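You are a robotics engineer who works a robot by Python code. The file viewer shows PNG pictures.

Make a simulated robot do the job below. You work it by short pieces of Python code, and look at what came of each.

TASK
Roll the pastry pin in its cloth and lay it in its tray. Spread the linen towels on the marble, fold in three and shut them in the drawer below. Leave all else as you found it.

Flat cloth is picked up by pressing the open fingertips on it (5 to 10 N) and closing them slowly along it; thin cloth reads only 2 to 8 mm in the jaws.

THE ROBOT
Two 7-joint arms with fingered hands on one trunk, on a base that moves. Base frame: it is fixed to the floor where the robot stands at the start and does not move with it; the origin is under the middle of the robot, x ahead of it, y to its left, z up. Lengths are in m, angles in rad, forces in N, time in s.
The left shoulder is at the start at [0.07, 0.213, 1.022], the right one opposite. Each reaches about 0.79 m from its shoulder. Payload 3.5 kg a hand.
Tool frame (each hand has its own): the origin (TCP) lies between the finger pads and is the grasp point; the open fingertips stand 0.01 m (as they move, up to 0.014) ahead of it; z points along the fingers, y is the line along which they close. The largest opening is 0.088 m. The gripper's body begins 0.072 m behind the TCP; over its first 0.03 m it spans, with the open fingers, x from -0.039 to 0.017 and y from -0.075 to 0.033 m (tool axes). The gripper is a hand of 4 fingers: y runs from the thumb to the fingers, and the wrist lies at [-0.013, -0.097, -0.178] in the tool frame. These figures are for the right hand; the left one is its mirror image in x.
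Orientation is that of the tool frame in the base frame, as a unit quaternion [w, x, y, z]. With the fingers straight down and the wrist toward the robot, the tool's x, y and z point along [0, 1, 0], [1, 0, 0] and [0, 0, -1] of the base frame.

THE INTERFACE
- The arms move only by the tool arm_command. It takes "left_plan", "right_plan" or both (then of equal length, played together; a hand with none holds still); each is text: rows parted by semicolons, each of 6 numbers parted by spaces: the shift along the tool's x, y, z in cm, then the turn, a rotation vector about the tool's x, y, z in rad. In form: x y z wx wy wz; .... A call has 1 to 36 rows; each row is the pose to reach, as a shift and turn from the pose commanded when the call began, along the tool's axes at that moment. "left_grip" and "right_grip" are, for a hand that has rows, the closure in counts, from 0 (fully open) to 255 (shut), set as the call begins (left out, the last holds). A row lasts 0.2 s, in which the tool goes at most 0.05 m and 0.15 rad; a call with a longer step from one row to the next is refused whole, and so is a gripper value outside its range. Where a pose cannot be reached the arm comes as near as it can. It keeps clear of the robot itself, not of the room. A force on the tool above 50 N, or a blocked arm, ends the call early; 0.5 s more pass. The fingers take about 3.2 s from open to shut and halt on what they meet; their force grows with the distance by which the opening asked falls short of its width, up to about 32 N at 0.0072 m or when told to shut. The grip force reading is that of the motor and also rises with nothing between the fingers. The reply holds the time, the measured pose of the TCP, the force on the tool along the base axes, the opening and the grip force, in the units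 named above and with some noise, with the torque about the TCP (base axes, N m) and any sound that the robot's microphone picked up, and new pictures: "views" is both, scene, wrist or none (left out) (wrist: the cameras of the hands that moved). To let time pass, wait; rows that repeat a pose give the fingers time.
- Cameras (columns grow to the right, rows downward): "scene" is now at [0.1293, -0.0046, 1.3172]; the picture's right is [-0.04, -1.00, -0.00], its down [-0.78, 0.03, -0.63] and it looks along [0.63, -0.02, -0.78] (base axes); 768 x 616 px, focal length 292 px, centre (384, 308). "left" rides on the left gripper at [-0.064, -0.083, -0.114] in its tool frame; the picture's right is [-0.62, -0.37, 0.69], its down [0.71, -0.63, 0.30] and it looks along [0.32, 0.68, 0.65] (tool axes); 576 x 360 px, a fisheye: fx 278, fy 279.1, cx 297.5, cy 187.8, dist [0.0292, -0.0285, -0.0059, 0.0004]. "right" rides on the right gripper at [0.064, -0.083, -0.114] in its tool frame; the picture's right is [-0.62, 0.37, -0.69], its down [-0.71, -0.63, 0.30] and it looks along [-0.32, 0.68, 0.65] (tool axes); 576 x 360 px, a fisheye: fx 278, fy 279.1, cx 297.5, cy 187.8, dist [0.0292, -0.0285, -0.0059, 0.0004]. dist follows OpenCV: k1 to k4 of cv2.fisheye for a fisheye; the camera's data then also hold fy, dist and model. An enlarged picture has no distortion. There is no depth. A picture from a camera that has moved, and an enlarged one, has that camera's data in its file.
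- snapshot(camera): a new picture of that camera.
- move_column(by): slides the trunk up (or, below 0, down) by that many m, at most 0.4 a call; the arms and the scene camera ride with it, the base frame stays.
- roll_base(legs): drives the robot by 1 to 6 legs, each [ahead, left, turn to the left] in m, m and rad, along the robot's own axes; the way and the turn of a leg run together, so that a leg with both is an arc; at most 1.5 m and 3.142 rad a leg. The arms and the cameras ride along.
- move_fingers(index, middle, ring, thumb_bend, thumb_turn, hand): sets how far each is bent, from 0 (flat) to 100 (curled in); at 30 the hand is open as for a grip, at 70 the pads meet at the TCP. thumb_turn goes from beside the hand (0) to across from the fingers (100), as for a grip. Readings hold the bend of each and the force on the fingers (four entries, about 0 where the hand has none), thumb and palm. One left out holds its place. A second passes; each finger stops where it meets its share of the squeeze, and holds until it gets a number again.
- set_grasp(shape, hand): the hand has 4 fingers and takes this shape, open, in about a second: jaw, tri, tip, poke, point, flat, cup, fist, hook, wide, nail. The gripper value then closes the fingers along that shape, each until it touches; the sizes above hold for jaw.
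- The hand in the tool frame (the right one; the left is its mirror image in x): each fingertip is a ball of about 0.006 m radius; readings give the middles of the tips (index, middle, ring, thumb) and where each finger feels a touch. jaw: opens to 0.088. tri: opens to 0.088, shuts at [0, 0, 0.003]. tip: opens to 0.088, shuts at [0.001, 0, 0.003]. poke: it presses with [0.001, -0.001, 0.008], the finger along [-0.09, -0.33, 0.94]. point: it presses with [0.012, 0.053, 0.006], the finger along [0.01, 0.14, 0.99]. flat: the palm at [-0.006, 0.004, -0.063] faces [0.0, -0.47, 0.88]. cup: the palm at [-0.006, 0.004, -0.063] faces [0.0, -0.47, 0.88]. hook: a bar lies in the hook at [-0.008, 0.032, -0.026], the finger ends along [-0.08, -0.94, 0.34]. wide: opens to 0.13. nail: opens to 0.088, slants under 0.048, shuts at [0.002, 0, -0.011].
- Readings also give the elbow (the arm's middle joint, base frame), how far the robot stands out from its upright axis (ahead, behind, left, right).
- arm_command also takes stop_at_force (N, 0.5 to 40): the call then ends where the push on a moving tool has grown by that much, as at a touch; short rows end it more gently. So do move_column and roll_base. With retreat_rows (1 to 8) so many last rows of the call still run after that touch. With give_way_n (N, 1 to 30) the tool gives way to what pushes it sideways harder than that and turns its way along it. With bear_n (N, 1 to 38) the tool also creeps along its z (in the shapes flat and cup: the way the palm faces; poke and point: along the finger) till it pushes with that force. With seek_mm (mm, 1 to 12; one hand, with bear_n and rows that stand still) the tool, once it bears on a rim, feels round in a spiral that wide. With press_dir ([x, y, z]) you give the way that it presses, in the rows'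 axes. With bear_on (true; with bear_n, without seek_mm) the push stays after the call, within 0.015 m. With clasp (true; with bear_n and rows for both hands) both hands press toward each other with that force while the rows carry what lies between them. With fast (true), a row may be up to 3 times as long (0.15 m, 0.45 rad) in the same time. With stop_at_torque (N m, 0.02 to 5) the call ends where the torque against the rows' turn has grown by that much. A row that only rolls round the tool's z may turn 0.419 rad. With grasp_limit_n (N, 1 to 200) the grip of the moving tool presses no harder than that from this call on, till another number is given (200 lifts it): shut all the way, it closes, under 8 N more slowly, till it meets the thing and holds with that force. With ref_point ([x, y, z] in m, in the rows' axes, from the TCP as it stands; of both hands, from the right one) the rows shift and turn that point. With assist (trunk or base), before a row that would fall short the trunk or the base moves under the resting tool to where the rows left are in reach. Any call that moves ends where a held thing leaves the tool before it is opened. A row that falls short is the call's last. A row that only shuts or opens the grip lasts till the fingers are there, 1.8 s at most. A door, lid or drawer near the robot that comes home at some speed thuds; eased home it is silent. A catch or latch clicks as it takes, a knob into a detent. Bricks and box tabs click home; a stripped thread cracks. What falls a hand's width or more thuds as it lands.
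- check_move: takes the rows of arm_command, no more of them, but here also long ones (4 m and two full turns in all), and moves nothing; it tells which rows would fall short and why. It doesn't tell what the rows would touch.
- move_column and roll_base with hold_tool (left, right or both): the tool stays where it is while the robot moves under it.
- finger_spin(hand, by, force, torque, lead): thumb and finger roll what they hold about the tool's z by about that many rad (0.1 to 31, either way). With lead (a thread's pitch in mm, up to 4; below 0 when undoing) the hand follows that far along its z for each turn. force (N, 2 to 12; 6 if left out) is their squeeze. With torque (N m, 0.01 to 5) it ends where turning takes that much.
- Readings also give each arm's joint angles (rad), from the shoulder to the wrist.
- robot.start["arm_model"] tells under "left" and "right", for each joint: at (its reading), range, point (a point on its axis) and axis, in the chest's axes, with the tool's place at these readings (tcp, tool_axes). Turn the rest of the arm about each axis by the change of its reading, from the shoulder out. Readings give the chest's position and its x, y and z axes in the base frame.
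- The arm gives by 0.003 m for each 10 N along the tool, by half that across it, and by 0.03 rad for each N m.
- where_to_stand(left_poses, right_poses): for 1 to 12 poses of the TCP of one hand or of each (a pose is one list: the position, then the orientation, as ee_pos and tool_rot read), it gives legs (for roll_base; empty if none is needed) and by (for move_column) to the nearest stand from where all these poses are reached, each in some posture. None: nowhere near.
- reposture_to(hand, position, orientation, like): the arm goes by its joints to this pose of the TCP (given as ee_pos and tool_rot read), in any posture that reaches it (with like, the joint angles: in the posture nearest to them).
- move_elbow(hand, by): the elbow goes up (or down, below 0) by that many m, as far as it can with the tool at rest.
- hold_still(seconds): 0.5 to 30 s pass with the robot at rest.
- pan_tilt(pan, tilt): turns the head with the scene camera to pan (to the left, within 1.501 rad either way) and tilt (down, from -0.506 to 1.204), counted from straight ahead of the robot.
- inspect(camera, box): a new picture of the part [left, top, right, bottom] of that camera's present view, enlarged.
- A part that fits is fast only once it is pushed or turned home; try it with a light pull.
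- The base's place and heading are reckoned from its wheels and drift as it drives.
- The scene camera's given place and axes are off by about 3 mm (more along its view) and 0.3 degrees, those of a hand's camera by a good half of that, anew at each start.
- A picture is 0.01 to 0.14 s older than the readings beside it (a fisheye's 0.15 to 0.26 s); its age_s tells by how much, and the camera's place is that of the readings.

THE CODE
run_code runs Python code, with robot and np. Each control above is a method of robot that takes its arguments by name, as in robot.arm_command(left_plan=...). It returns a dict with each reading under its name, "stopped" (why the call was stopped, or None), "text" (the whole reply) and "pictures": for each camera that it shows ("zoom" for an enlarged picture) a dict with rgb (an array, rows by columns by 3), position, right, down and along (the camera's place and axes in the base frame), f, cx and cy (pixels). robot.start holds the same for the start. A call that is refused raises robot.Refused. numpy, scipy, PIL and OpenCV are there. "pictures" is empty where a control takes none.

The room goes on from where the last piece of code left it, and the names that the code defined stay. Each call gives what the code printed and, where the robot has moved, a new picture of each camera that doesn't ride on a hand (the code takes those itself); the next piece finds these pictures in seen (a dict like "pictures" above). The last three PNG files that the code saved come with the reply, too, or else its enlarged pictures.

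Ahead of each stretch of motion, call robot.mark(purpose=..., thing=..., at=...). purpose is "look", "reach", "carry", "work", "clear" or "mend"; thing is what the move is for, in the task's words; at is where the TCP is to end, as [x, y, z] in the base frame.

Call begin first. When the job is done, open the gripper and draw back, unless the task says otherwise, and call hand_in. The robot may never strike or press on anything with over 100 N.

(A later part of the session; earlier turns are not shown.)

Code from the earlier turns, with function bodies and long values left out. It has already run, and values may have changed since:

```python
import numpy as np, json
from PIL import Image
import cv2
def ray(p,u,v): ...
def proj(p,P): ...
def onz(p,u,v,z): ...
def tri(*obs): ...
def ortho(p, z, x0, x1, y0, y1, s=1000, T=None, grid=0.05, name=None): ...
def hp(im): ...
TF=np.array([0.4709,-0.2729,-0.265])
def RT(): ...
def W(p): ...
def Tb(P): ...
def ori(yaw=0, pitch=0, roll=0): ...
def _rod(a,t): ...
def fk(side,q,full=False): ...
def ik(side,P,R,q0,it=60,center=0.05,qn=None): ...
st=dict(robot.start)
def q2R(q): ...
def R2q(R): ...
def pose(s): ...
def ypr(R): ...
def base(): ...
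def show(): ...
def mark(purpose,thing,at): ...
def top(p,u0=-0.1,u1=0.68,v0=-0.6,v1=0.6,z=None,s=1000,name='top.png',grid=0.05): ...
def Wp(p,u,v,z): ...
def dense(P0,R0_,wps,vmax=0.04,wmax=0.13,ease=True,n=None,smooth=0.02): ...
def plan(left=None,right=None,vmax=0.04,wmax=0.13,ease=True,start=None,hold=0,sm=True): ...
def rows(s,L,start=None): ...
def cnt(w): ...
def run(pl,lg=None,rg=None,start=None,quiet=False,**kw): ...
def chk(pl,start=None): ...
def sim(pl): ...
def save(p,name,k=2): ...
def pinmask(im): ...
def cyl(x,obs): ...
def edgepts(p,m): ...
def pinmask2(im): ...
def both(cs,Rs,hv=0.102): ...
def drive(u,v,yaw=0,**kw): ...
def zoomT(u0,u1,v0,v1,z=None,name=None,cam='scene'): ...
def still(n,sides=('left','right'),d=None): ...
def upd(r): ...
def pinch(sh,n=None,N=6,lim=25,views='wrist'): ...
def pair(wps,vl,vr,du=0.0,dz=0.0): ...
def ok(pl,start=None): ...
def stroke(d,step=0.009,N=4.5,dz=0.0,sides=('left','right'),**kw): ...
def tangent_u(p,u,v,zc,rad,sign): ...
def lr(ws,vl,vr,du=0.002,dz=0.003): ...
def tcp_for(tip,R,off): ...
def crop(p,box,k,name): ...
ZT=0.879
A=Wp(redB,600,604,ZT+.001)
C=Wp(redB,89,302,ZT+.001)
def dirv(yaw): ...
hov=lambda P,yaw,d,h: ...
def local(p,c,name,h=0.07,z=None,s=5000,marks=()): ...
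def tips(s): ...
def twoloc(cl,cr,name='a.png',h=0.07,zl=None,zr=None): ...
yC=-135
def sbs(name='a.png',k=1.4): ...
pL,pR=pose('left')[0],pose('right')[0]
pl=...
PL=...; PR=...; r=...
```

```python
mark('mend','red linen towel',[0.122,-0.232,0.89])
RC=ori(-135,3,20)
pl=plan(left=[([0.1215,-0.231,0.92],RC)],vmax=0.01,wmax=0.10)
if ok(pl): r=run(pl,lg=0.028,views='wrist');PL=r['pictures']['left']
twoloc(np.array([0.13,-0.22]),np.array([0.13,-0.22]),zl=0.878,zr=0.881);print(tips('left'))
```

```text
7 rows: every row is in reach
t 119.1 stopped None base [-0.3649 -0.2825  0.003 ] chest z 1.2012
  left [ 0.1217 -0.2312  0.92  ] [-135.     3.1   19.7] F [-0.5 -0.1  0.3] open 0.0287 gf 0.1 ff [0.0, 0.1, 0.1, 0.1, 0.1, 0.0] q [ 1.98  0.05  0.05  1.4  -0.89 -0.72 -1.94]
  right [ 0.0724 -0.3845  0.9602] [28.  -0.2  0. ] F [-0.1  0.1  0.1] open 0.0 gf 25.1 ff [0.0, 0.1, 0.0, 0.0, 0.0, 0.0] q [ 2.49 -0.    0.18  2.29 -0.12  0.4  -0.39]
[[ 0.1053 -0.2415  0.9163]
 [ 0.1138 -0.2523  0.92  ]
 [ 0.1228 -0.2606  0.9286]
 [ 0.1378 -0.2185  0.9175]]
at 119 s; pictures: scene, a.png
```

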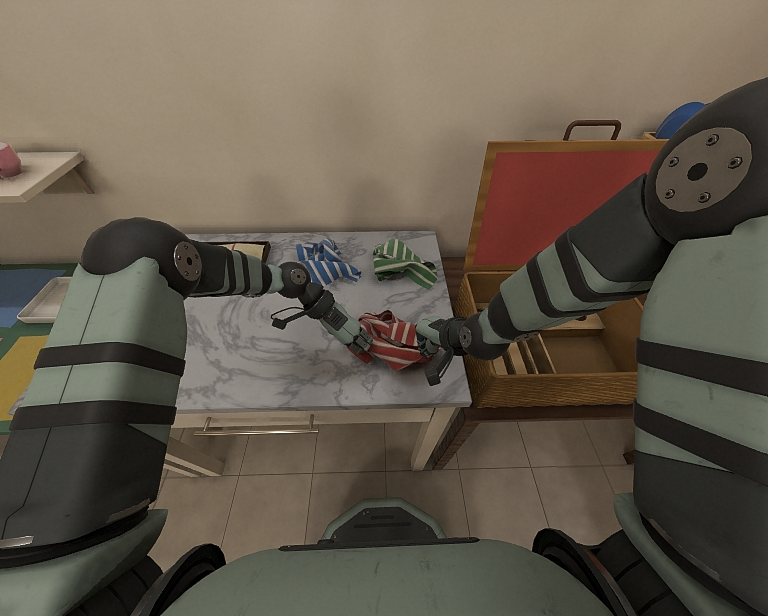

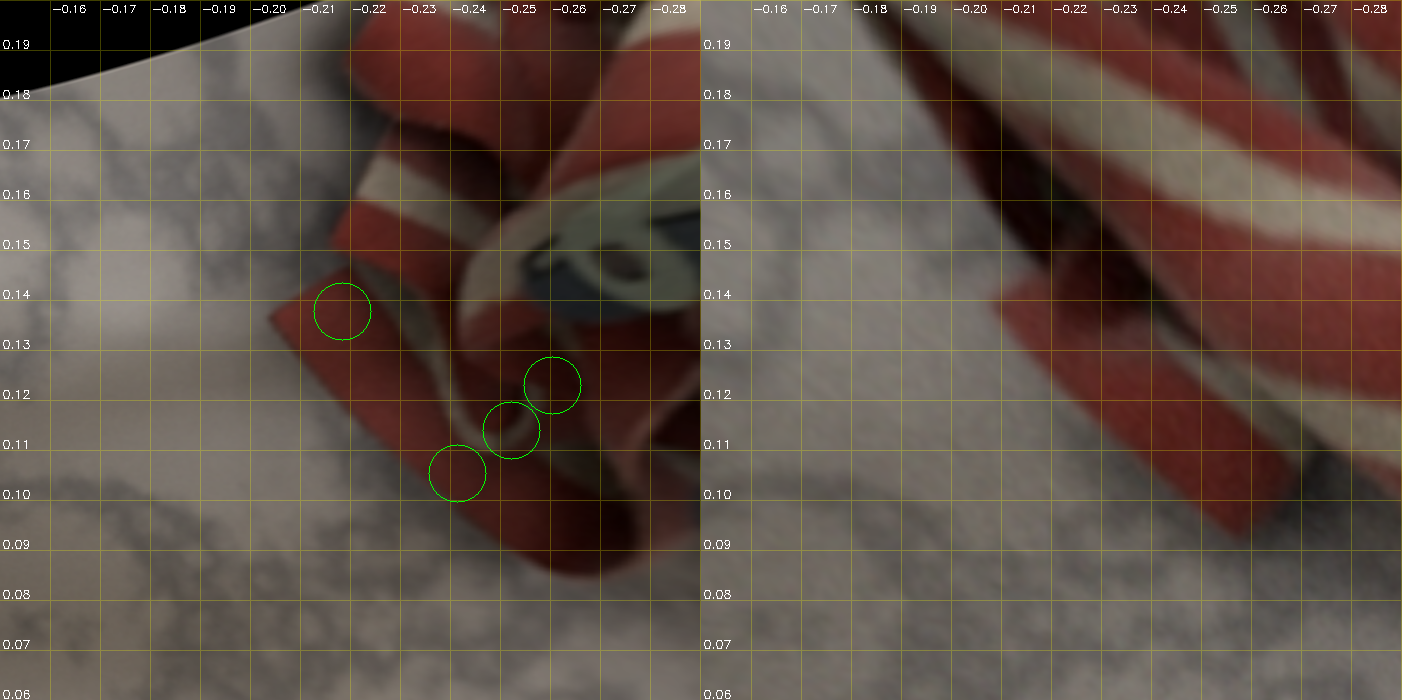

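```python
RC=ori(-135,5,20)
pl=plan(left=[([0.1215,-0.2305,0.890],RC)],vmax=0.012,ease=False)
r=run(pl,quiet=True)
def pdir(s): return [float(x) for x in pose(s)[1].T@[0,0,-1.]]
r=run(still(4,['left']),bear_n=7,press_dir=pdir('left'),views='wrist');PL=r['pictures']['left'];print(tips('left'));save(PL,'l.png')
```

```text
t 121.5 stopped None base [-0.3649 -0.2825  0.003 ] chest z 1.2013
  left [ 0.1217 -0.2294  0.8884] [-135.1    4.7   20.4] F [-0.5  1.   8.1] open 0.026 gf 0.1 ff [0.0, 0.1, 0.0, 0.0, 4.0, 0.0] q [ 1.86  0.07  0.06  1.31 -0.9  -0.73 -1.97]
  right [ 0.072  -0.3845  0.9603] [28.  -0.2  0. ] F [-0.3 -0.1  0. ] open 0.0 gf 25.5 ff [0.1, 0.0, 0.0, 0.0, 0.0, 0.0] q [ 2.49 -0.    0.18  2.29 -0.12  0.4  -0.39]
[[ 0.1049 -0.2409  0.8845]
 [ 0.1136 -0.2504  0.889 ]
 [ 0.1212 -0.2586  0.8983]
 [ 0.1382 -0.2177  0.8847]]
at 122 s; pictures: scene, l.png
```

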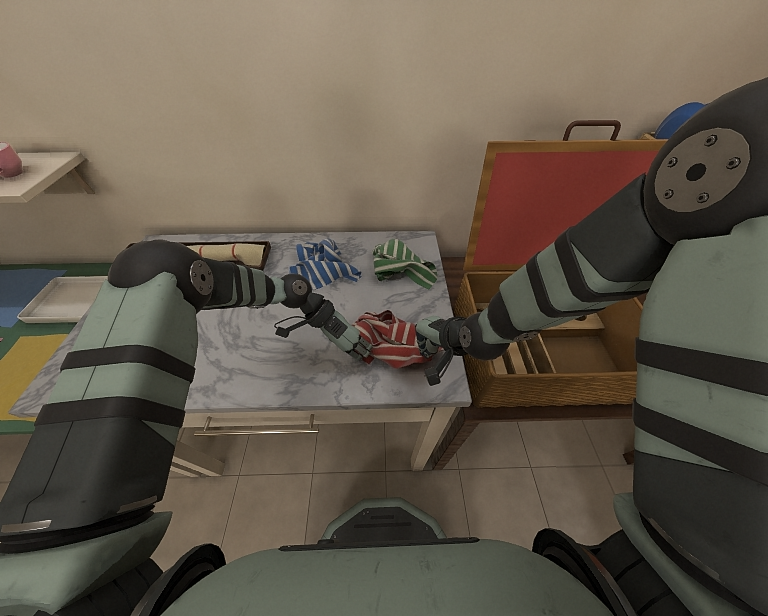

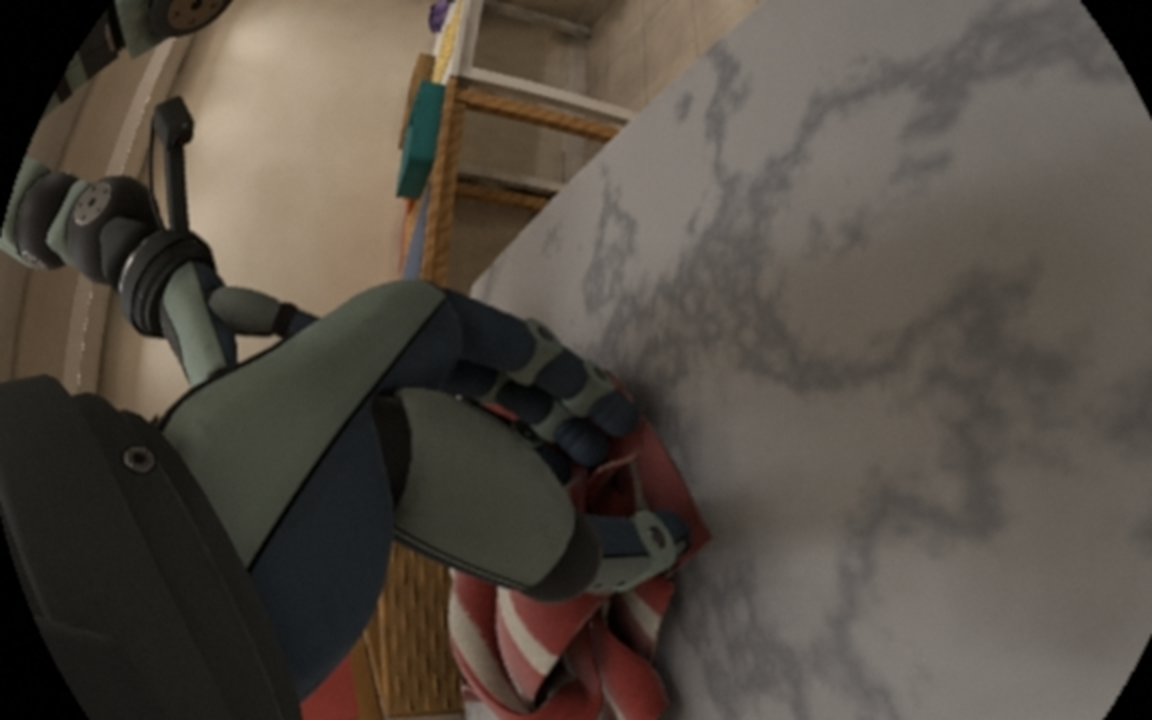

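```python
print(st.get('left_touch'))
def pinch(sh,n=None,N=6,lim=25,views='wrist',vertical=False):
    w=max(st[s+'_opening'] for s in sh);n=n or int(np.ceil(w/0.0055))
    a={}
    for s,d in sh.items():
        R=pose(s)[1];y=R[:,1].copy();y[2]=0;y/=np.linalg.norm(y);e=R.T@y
        a[s+'_plan']='; '.join(' '.join(f'{x:.3f}' for x in 100*d*min(1,(i+1)/n)*e)+' 0 0 0' for i in range(n+2));a[s+'_grip']=255
        if vertical: a['press_dir']=pdir(s)
    r=upd(robot.arm_command(**a,bear_n=N,grasp_limit_n=lim,views=views));show();return r
r=pinch({'left':0.007},N=6,vertical=True);PL=r['pictures']['left'];save(PL,'l.png')
pL=pose('left')[0]
pl=plan(left=[(pL+[0.0,0.003,0.02],ori(-132,3,16)),(pL+[0.0,0.03,0.07],ori(-112,0,8))],vmax=0.015)
if ok(pl): r=run(pl,views='wrist');PL=r['pictures']['left'];save(PL,'b.png')
q=zoomT(-0.03,0.3,-0.5,-0.1,name='c.png')
```

```text
[None, None, None, [-0.0019, -0.0238, 0.0104]]
t 123.4 stopped None base [-0.3649 -0.2825  0.003 ] chest z 1.2013
  left [ 0.1162 -0.2352  0.8876] [-134.9    4.9   20.2] F [-0.6  1.   5.7] open 0.0 gf 24.9 ff [0.1, 0.0, 0.0, 0.0, 0.0, 0.0] q [ 1.88  0.05  0.05  1.34 -0.89 -0.7  -1.97]
  right [ 0.0722 -0.3845  0.9603] [28.  -0.2  0. ] F [-0.2  0.1 -0.2] open 0.0 gf 24.6 ff [0.0, 0.1, 0.0, 0.1, 0.0, 0.1] q [ 2.49 -0.    0.18  2.29 -0.12  0.4  -0.39]
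7 rows: every row is in reach
t 125.8 stopped None base [-0.3649 -0.2825  0.003 ] chest z 1.2013
  left [ 0.1159 -0.2051  0.9559] [-111.9    0.     7.9] F [ 0.   0.  -0.1] open 0.0 gf 3.1 ff [0.0, 0.0, 0.0, 0.0, 0.0, 0.1] q [ 2.19  0.06  0.03  1.62 -0.73 -0.6  -1.61]
  right [ 0.0725 -0.3845  0.9602] [28.  -0.2  0. ] F [-0.1 -0.1  0. ] open 0.0 gf 24.7 ff [0.0, 0.1, 0.0, 0.1, 0.1, 0.0] q [ 2.49 -0.    0.18  2.29 -0.12  0.4  -0.39]
at 126 s; pictures: scene, l.png, b.png, c.png
```

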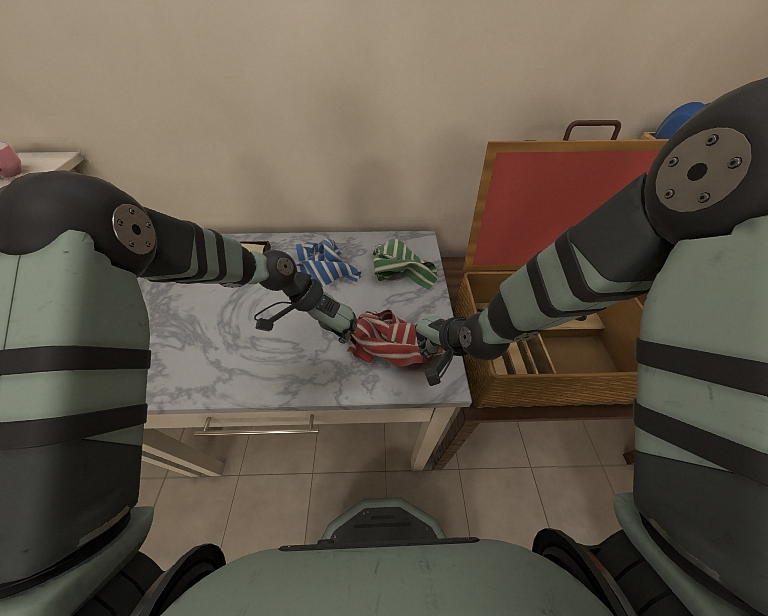

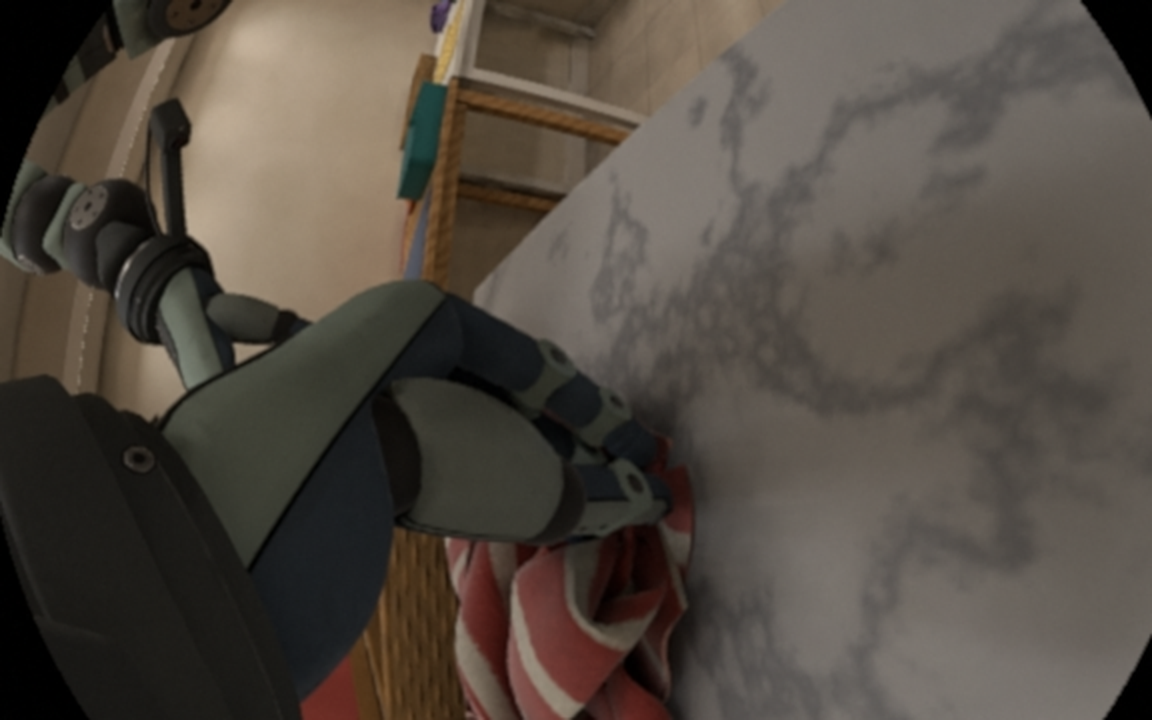

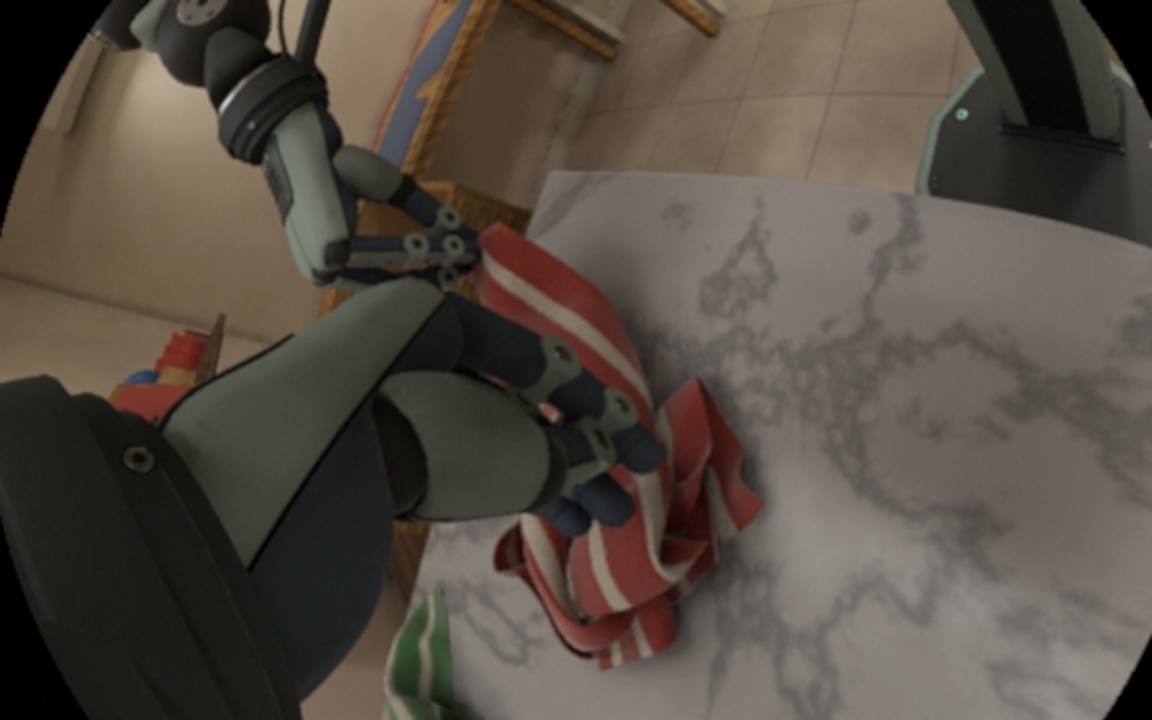

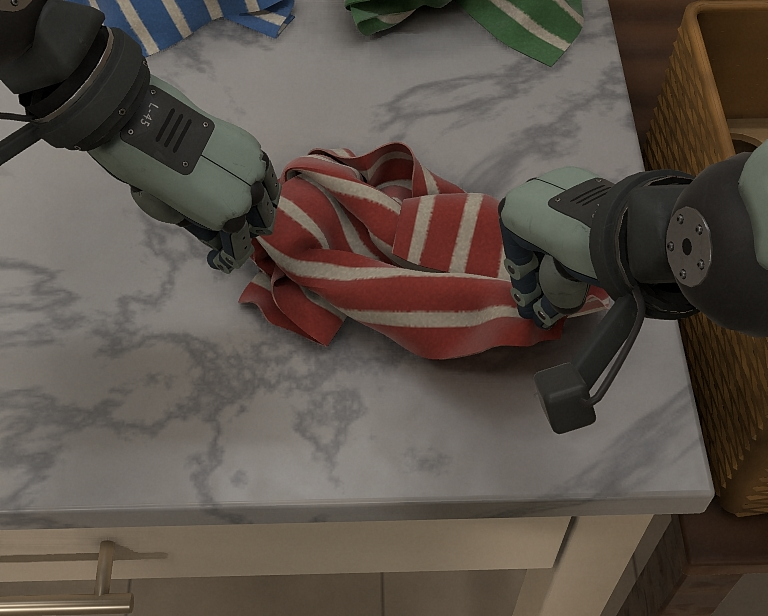

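```python
RD=ori(-58,24,0)
offT=[0,-0.026,0.003]
pl=plan(left=[(tcp_for([0.128,-0.215,0.925],RD,offT),RD)],vmax=0.03,wmax=0.14)
sim(pl)
if ok(pl): r=run(pl,lg=0.04,views='wrist');PL=r['pictures']['left']
twoloc(np.array([0.13,-0.22]),np.array([0.13,-0.22]),zl=0.878,zr=0.881);print(tips('left'));save(PL,'l.png')
```

```text
left maxerr 0.0 minmargin 0.5 q end [ 2.02  0.41  0.28  1.89 -0.6   0.16 -1.34] elbow [-0.0352  0.04    1.2946]
9 rows: every row is in reach
t 129.0 stopped None base [-0.3649 -0.2825  0.003 ] chest z 1.2013
  left [ 0.1409 -0.234   0.9382] [-58.2  23.9   0.2] F [-0.3  0.2 -0.2] open 0.0401 gf 0.1 ff [0.0, 0.0, 0.0, 0.1, 0.1, 0.0] q [ 2.05  0.33  0.18  1.89 -0.7   0.19 -1.3 ]
  right [ 0.0724 -0.3845  0.9603] [28.  -0.2  0. ] F [ 0.  -0.4 -0.3] open 0.0 gf 24.7 ff [0.0, 0.1, 0.0, 0.0, 0.0, 0.0] q [ 2.49 -0.    0.18  2.29 -0.12  0.4  -0.39]
[[ 0.1498 -0.2575  0.9447]
 [ 0.1628 -0.2507  0.9454]
 [ 0.1738 -0.2426  0.9483]
 [ 0.1284 -0.2145  0.9253]]
at 129 s; pictures: scene, a.png, l.png
```

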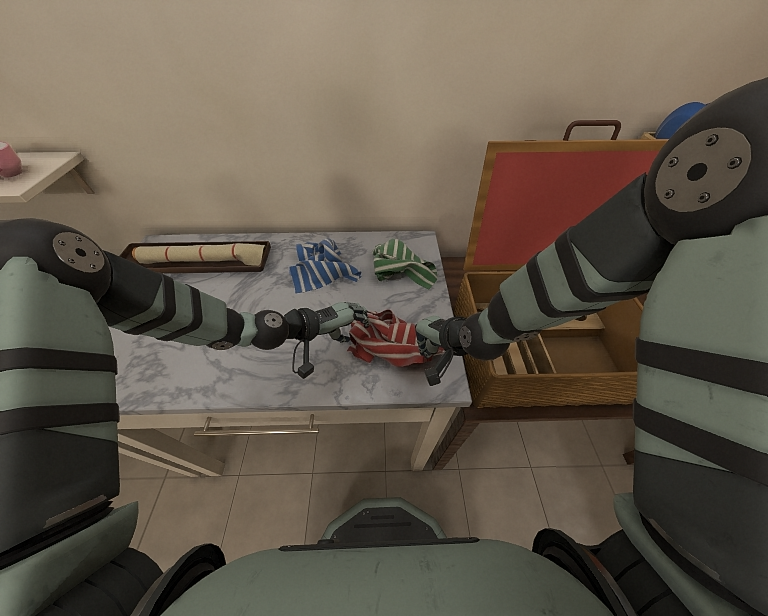

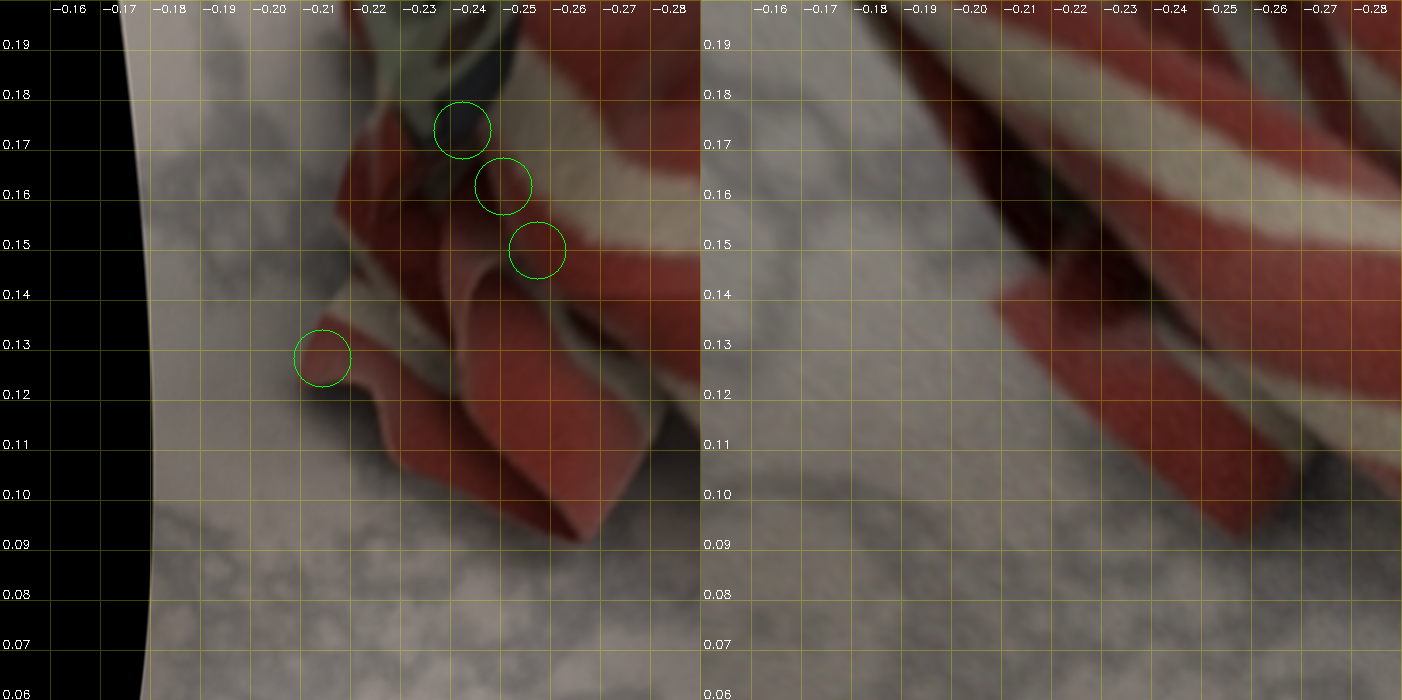

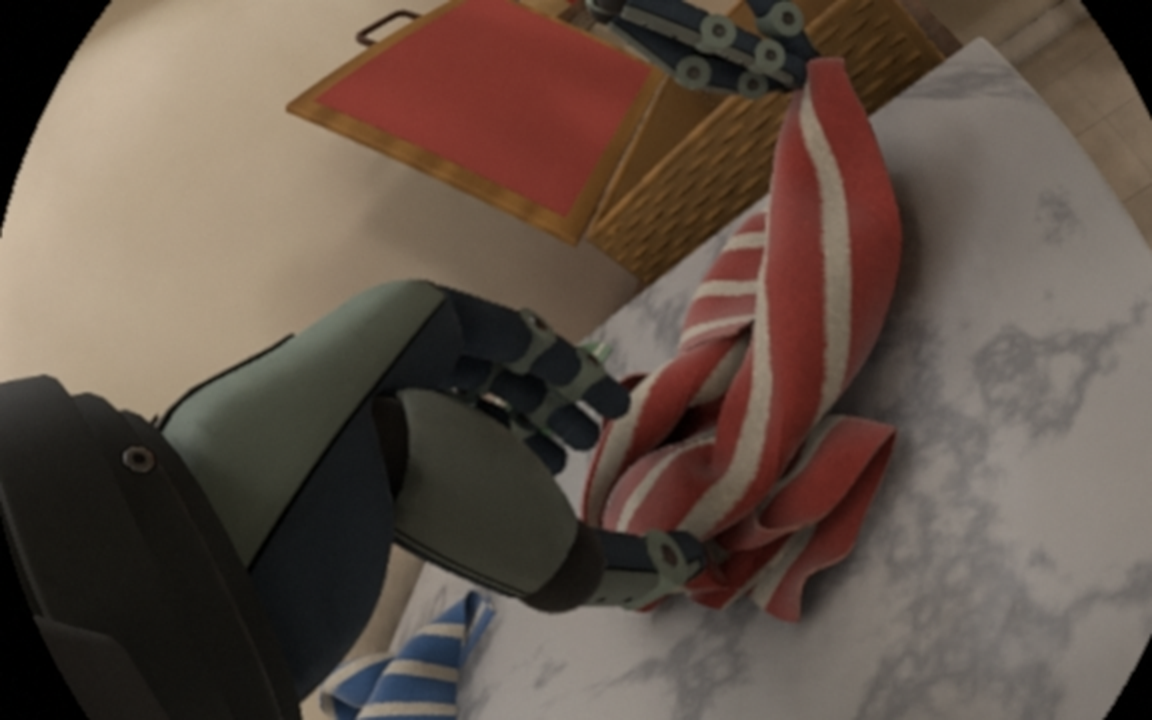

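```python
RD=ori(-95,30,0)
pl=plan(left=[(tcp_for([0.129,-0.217,0.905],RD,offT),RD),(tcp_for([0.129,-0.217,0.887],RD,offT),RD)],vmax=0.014,wmax=0.14,ease=False)
if ok(pl): r=run(pl,quiet=True)
r=run(still(4,['left']),bear_n=3.5,press_dir=pdir('left'),views='wrist');PL=r['pictures']['left'];print(tips('left'),st.get('left_touch'));save(PL,'l.png')
zt=tips('left')[3][2]
L=[]
for i in range(1,15):
    f=i/14;R_=ori(-95+38*f,30-8*f,0);L.append((tcp_for([0.129-0.04*f,-0.217+0.115*f,zt],R_,offT),R_))
pl={'left':L}
if ok(pl): r=run(pl,bear_n=3.5,press_dir=pdir('left'),views='wrist');PL=r['pictures']['left'];save(PL,'b.png')
q=zoomT(-0.03,0.3,-0.5,-0.03,name='c.png')
```

```text
6 rows: every row is in reach
t 131.6 stopped None base [-0.3649 -0.2825  0.003 ] chest z 1.2013
  left [ 0.127  -0.2374  0.8991] [-94.9  29.9   0.1] F [-0.1  0.6  2.8] open 0.0389 gf 0.0 ff [0.0, 0.0, 0.0, 0.0, 0.1, 0.0] q [ 1.68  0.32  0.26  1.26 -1.02 -0.6  -1.35]
  right [ 0.0724 -0.384   0.9607] [28.  -0.2 -0.1] F [-0.  -0.2  0.1] open 0.0 gf 25.2 ff [0.0, 0.0, 0.0, 0.1, 0.0, 0.0] q [ 2.49 -0.    0.18  2.29 -0.12  0.4  -0.39]
  off left [ 0.0003 -0.0002 -0.0033]
[[ 0.1202 -0.2608  0.9081]
 [ 0.1346 -0.263   0.9089]
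 [ 0.1484 -0.2629  0.9116]
 [ 0.1291 -0.2167  0.8841]] None
14 rows: every row is in reach
t 134.9 stopped None base [-0.3649 -0.2825  0.003 ] chest z 1.2012
  left [ 0.1013 -0.1216  0.898 ] [-56.9  22.   -0.4] F [-0.2 -0.6  1.6] open 0.0406 gf 0.1 ff [0.0, 0.0, 0.0, 0.1, 0.0, 0.1] q [ 2.01  0.54 -0.07  1.92 -0.87  0.02 -1.52]
  right [ 0.0725 -0.3838  0.9608] [28.  -0.2 -0.1] F [ 0.2 -0.5  0. ] open 0.0 gf 24.9 ff [0.1, 0.1, 0.0, 0.0, 0.1, 0.0] q [ 2.49 -0.    0.18  2.29 -0.12  0.4  -0.39]
at 135 s; pictures: scene, l.png, b.png, c.png
```

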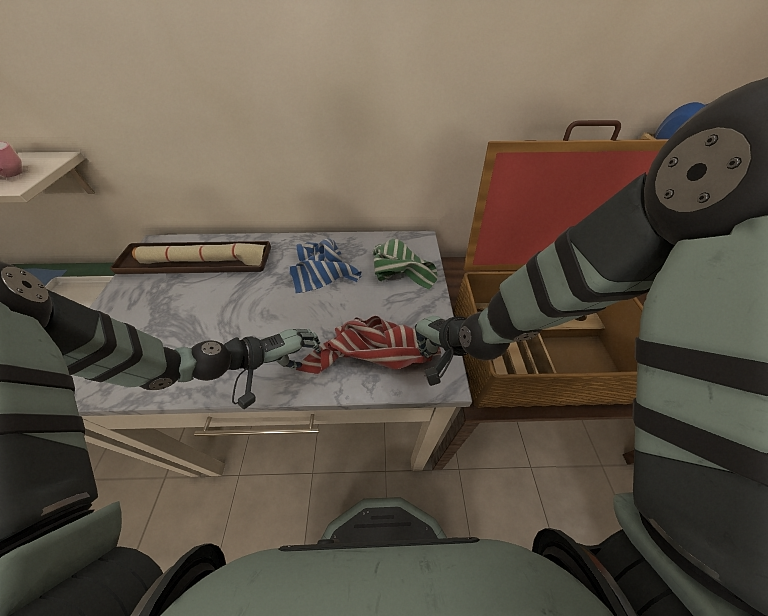

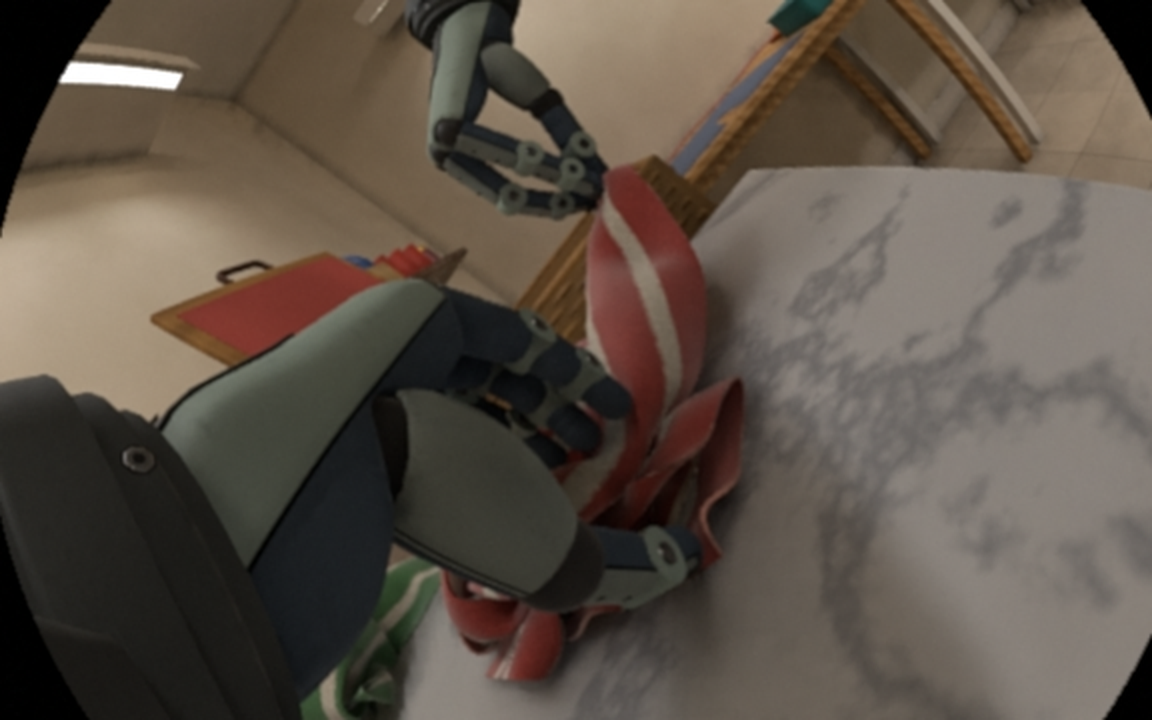

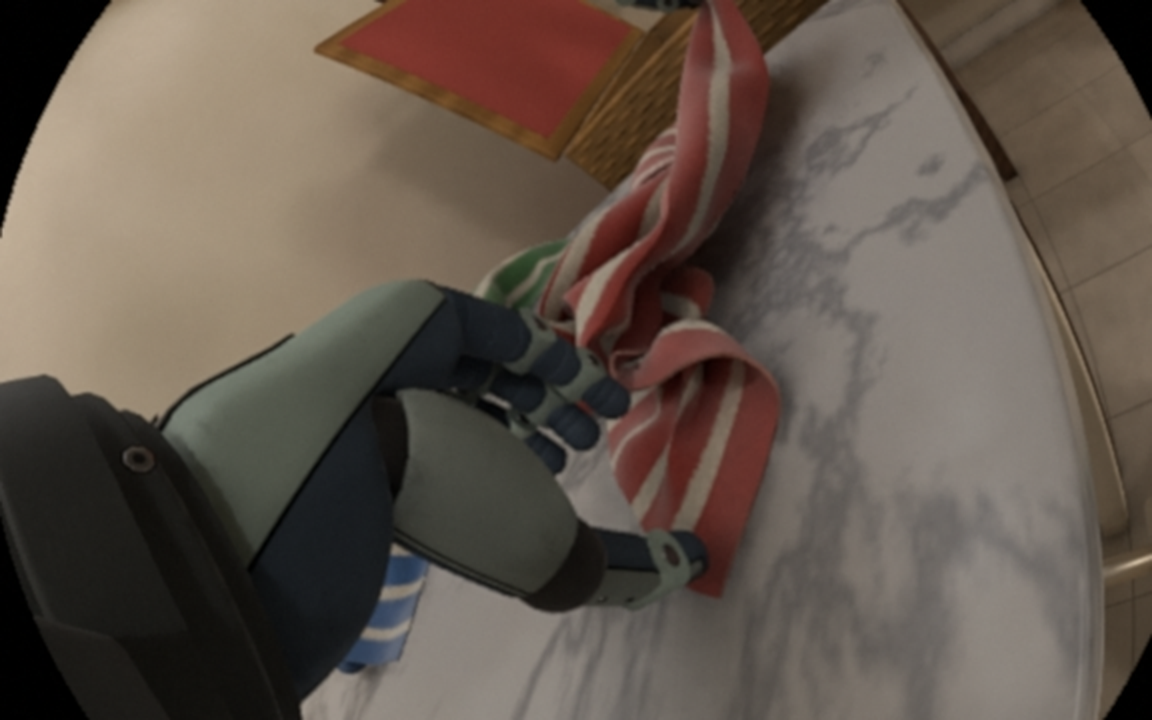

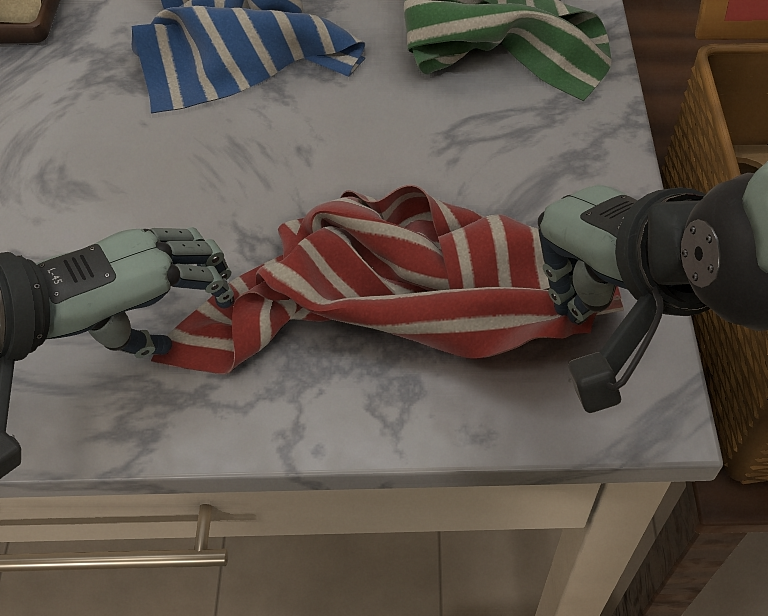

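```python
def bright(p,name,g=0.75): Image.fromarray((255*(p['rgb']/255.)**g).astype(np.uint8)).save(name)
q=zoomT(0.05,0.2,-0.3,-0.09);bright(q,'a.png')
q2=robot.inspect(camera='left',box=[250,80,420,310])['pictures']['zoom'];bright(q2,'b.png')
PR=robot.snapshot(camera='right')['pictures']['right'];save(PR,'r.png')
```

```text
at 135 s; pictures: a.png, b.png, r.png
```

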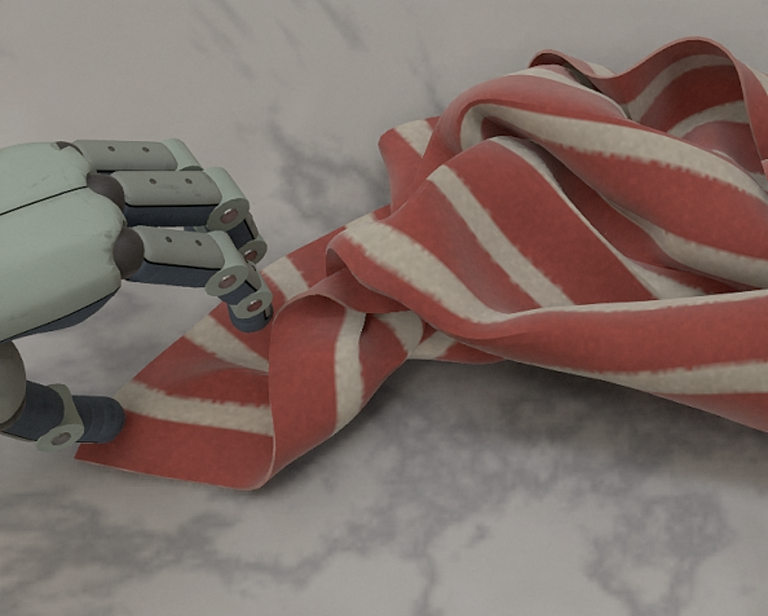

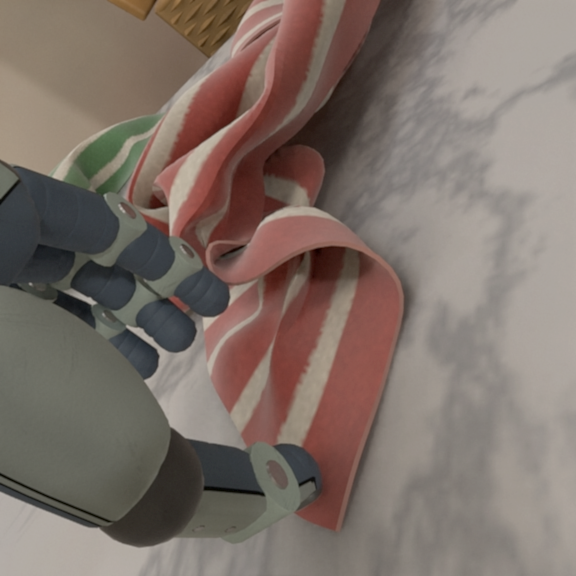

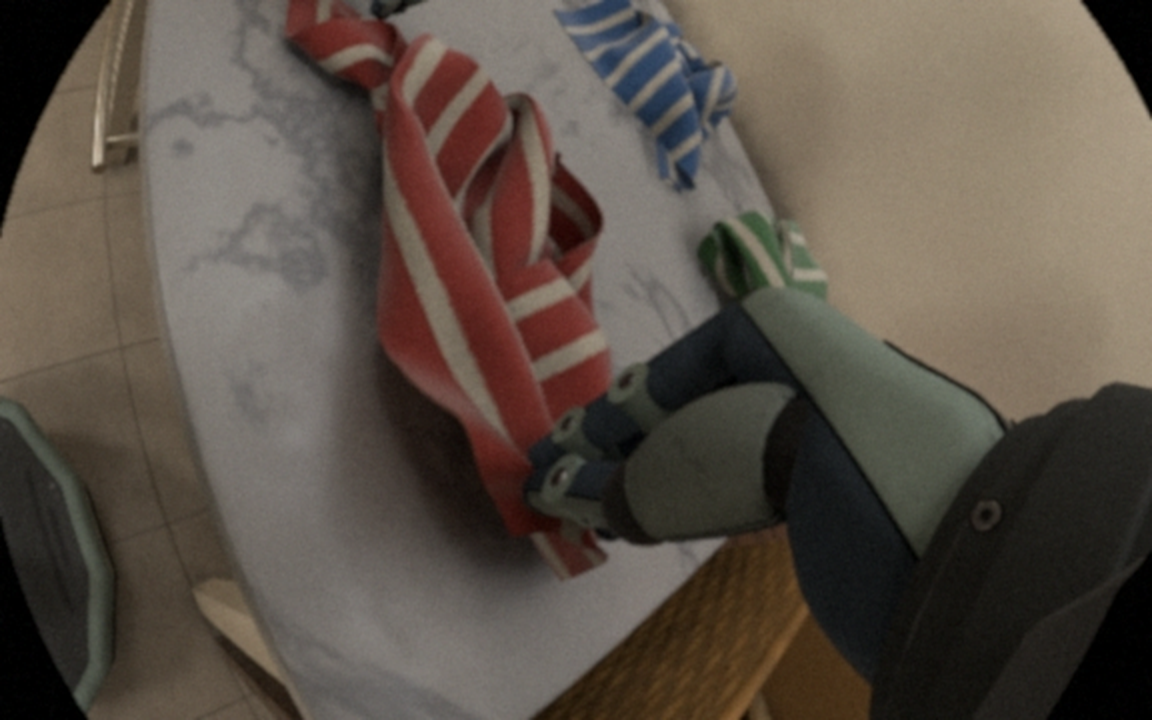

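```python
t0=tips('left')[3];zt=0.8845
L=[]
for i in range(1,10):
    f=i/9;R_=ori(-57+2*f,22-14*f,0);L.append((tcp_for([t0[0]-0.012*f,t0[1]+0.05*f,zt],R_,offT),R_))
pl={'left':L}
if ok(pl): r=run(pl,bear_n=3.5,press_dir=pdir('left'),views='wrist');PL=r['pictures']['left'];save(PL,'b.png')
q=zoomT(-0.03,0.3,-0.5,0.02,name='c.png');print(tips('left'))
```

```text
9 rows: every row is in reach
t 137.2 stopped None base [-0.3649 -0.2825  0.003 ] chest z 1.2012
  left [ 0.0906 -0.0718  0.8925] [-55.1   8.3   0.2] F [-0.1 -0.   0. ] open 0.0406 gf 0.0 ff [0.0, 0.0, 0.1, 0.1, 0.1, 0.1] q [ 2.15  0.46 -0.2   1.96 -0.71 -0.01 -1.41]
  right [ 0.0726 -0.3839  0.9607] [28.  -0.2 -0.1] F [-0.1 -0.4 -0.1] open 0.0 gf 24.9 ff [0.1, 0.0, 0.1, 0.0, 0.1, 0.0] q [ 2.49 -0.    0.18  2.29 -0.12  0.4  -0.39]
[[ 0.1012 -0.0955  0.8921]
 [ 0.1139 -0.0881  0.8925]
 [ 0.125  -0.08    0.8955]
 [ 0.0755 -0.0493  0.8853]]
at 137 s; pictures: scene, b.png, c.png
```

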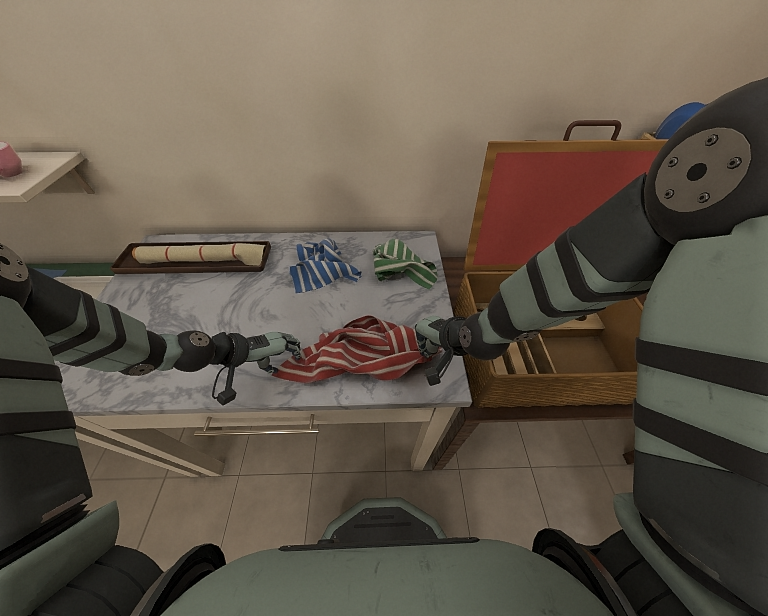

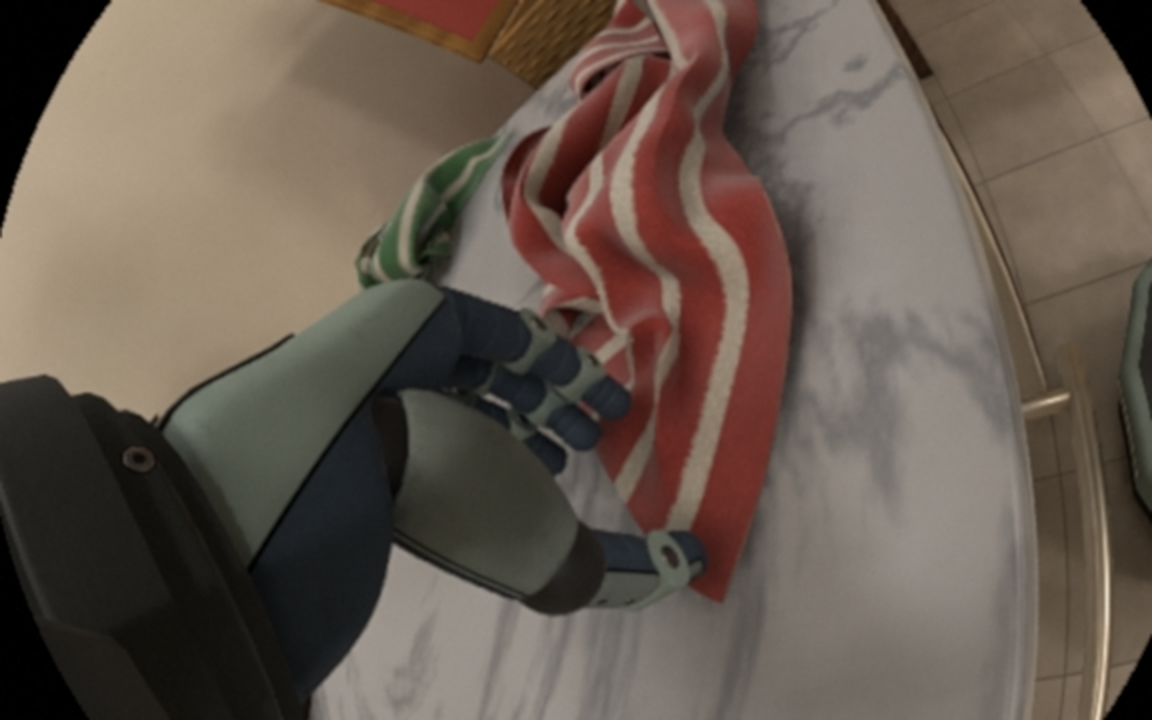

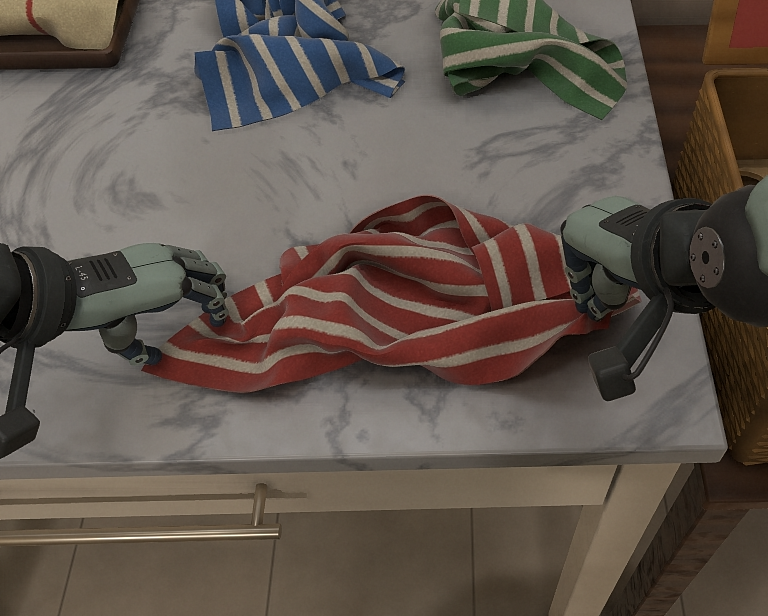

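```python
t0=tips('left')[3]
L=[]
for i in range(1,5):
    f=i/4;R_=ori(-55-20*f,8-7*f,0);L.append((tcp_for([t0[0],t0[1],0.885],R_,[0,-0.0265+0.004*min(1,2*f),0.003]),R_))
pl={'left':L+[L[-1]]*3}
if ok(pl): r=run(pl,lg=0.032,bear_n=6)
r=pinch({'left':0.008},N=6,lim=20);PL=r['pictures']['left'];save(PL,'l.png')
pL=pose('left')[0]
mark('work','red linen towel',[0.09,-0.085,0.96])
pl=plan(left=[(pL+[0.0,0.0,0.02],ori(-73,3,0)),(pL+[0.0,0.0,0.07],ori(-60,5,0))],vmax=0.015)
if ok(pl): r=run(pl,views='wrist');PL=r['pictures']['left'];save(PL,'b.png')
```

```text
7 rows: every row is in reach
t 139.2 stopped None base [-0.3649 -0.2825  0.003 ] chest z 1.2012
  left [ 0.0826 -0.0731  0.8881] [-75.3   0.8   0.1] F [ 0.7 -1.4  7.2] open 0.0323 gf 0.0 ff [0.0, 0.0, 0.0, 0.1, 0.0, 0.0] q [ 2.13  0.33 -0.21  1.83 -0.7  -0.29 -1.5 ]
  right [ 0.0723 -0.3846  0.9607] [28.  -0.2  0. ] F [ 0.   0.  -0.2] open 0.0 gf 25.2 ff [0.1, 0.0, 0.0, 0.0, 0.1, 0.0] q [ 2.49 -0.    0.18  2.29 -0.12  0.4  -0.39]
t 141.3 stopped None base [-0.3649 -0.2826  0.003 ] chest z 1.2012
  left [ 0.0845 -0.079   0.8888] [-75.3   1.1   0.1] F [0.2 1.2 5.4] open 0.0 gf 20.2 ff [0.0, 0.1, 0.0, 0.0, 0.0, 0.1] q [ 2.13  0.32 -0.2   1.83 -0.7  -0.28 -1.49]
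  right [ 0.0725 -0.3841  0.9606] [28.  -0.2  0. ] F [-0.1 -0.1 -0.1] open 0.0 gf 25.0 ff [0.0, 0.0, 0.0, 0.0, 0.1, 0.0] q [ 2.49 -0.    0.18  2.29 -0.12  0.4  -0.39]
7 rows: every row is in reach
t 143.2 stopped None base [-0.3649 -0.2825  0.003 ] chest z 1.2012
  left [ 0.084  -0.0794  0.9571] [-59.9   4.6  -0.3] F [ 0.  -0.1 -0.2] open 0.0 gf 20.1 ff [0.0, 0.0, 0.0, 0.0, 0.0, 0.0] q [ 2.39  0.35 -0.25  2.04 -0.66 -0.16 -1.32]
  right [ 0.0726 -0.3841  0.9608] [28.  -0.2  0. ] F [0. 0. 0.] open 0.0 gf 25.6 ff [0.0, 0.1, 0.1, 0.0, 0.0, 0.0] q [ 2.49 -0.    0.18  2.29 -0.12  0.4  -0.39]
at 143 s; pictures: scene, l.png, b.png
```

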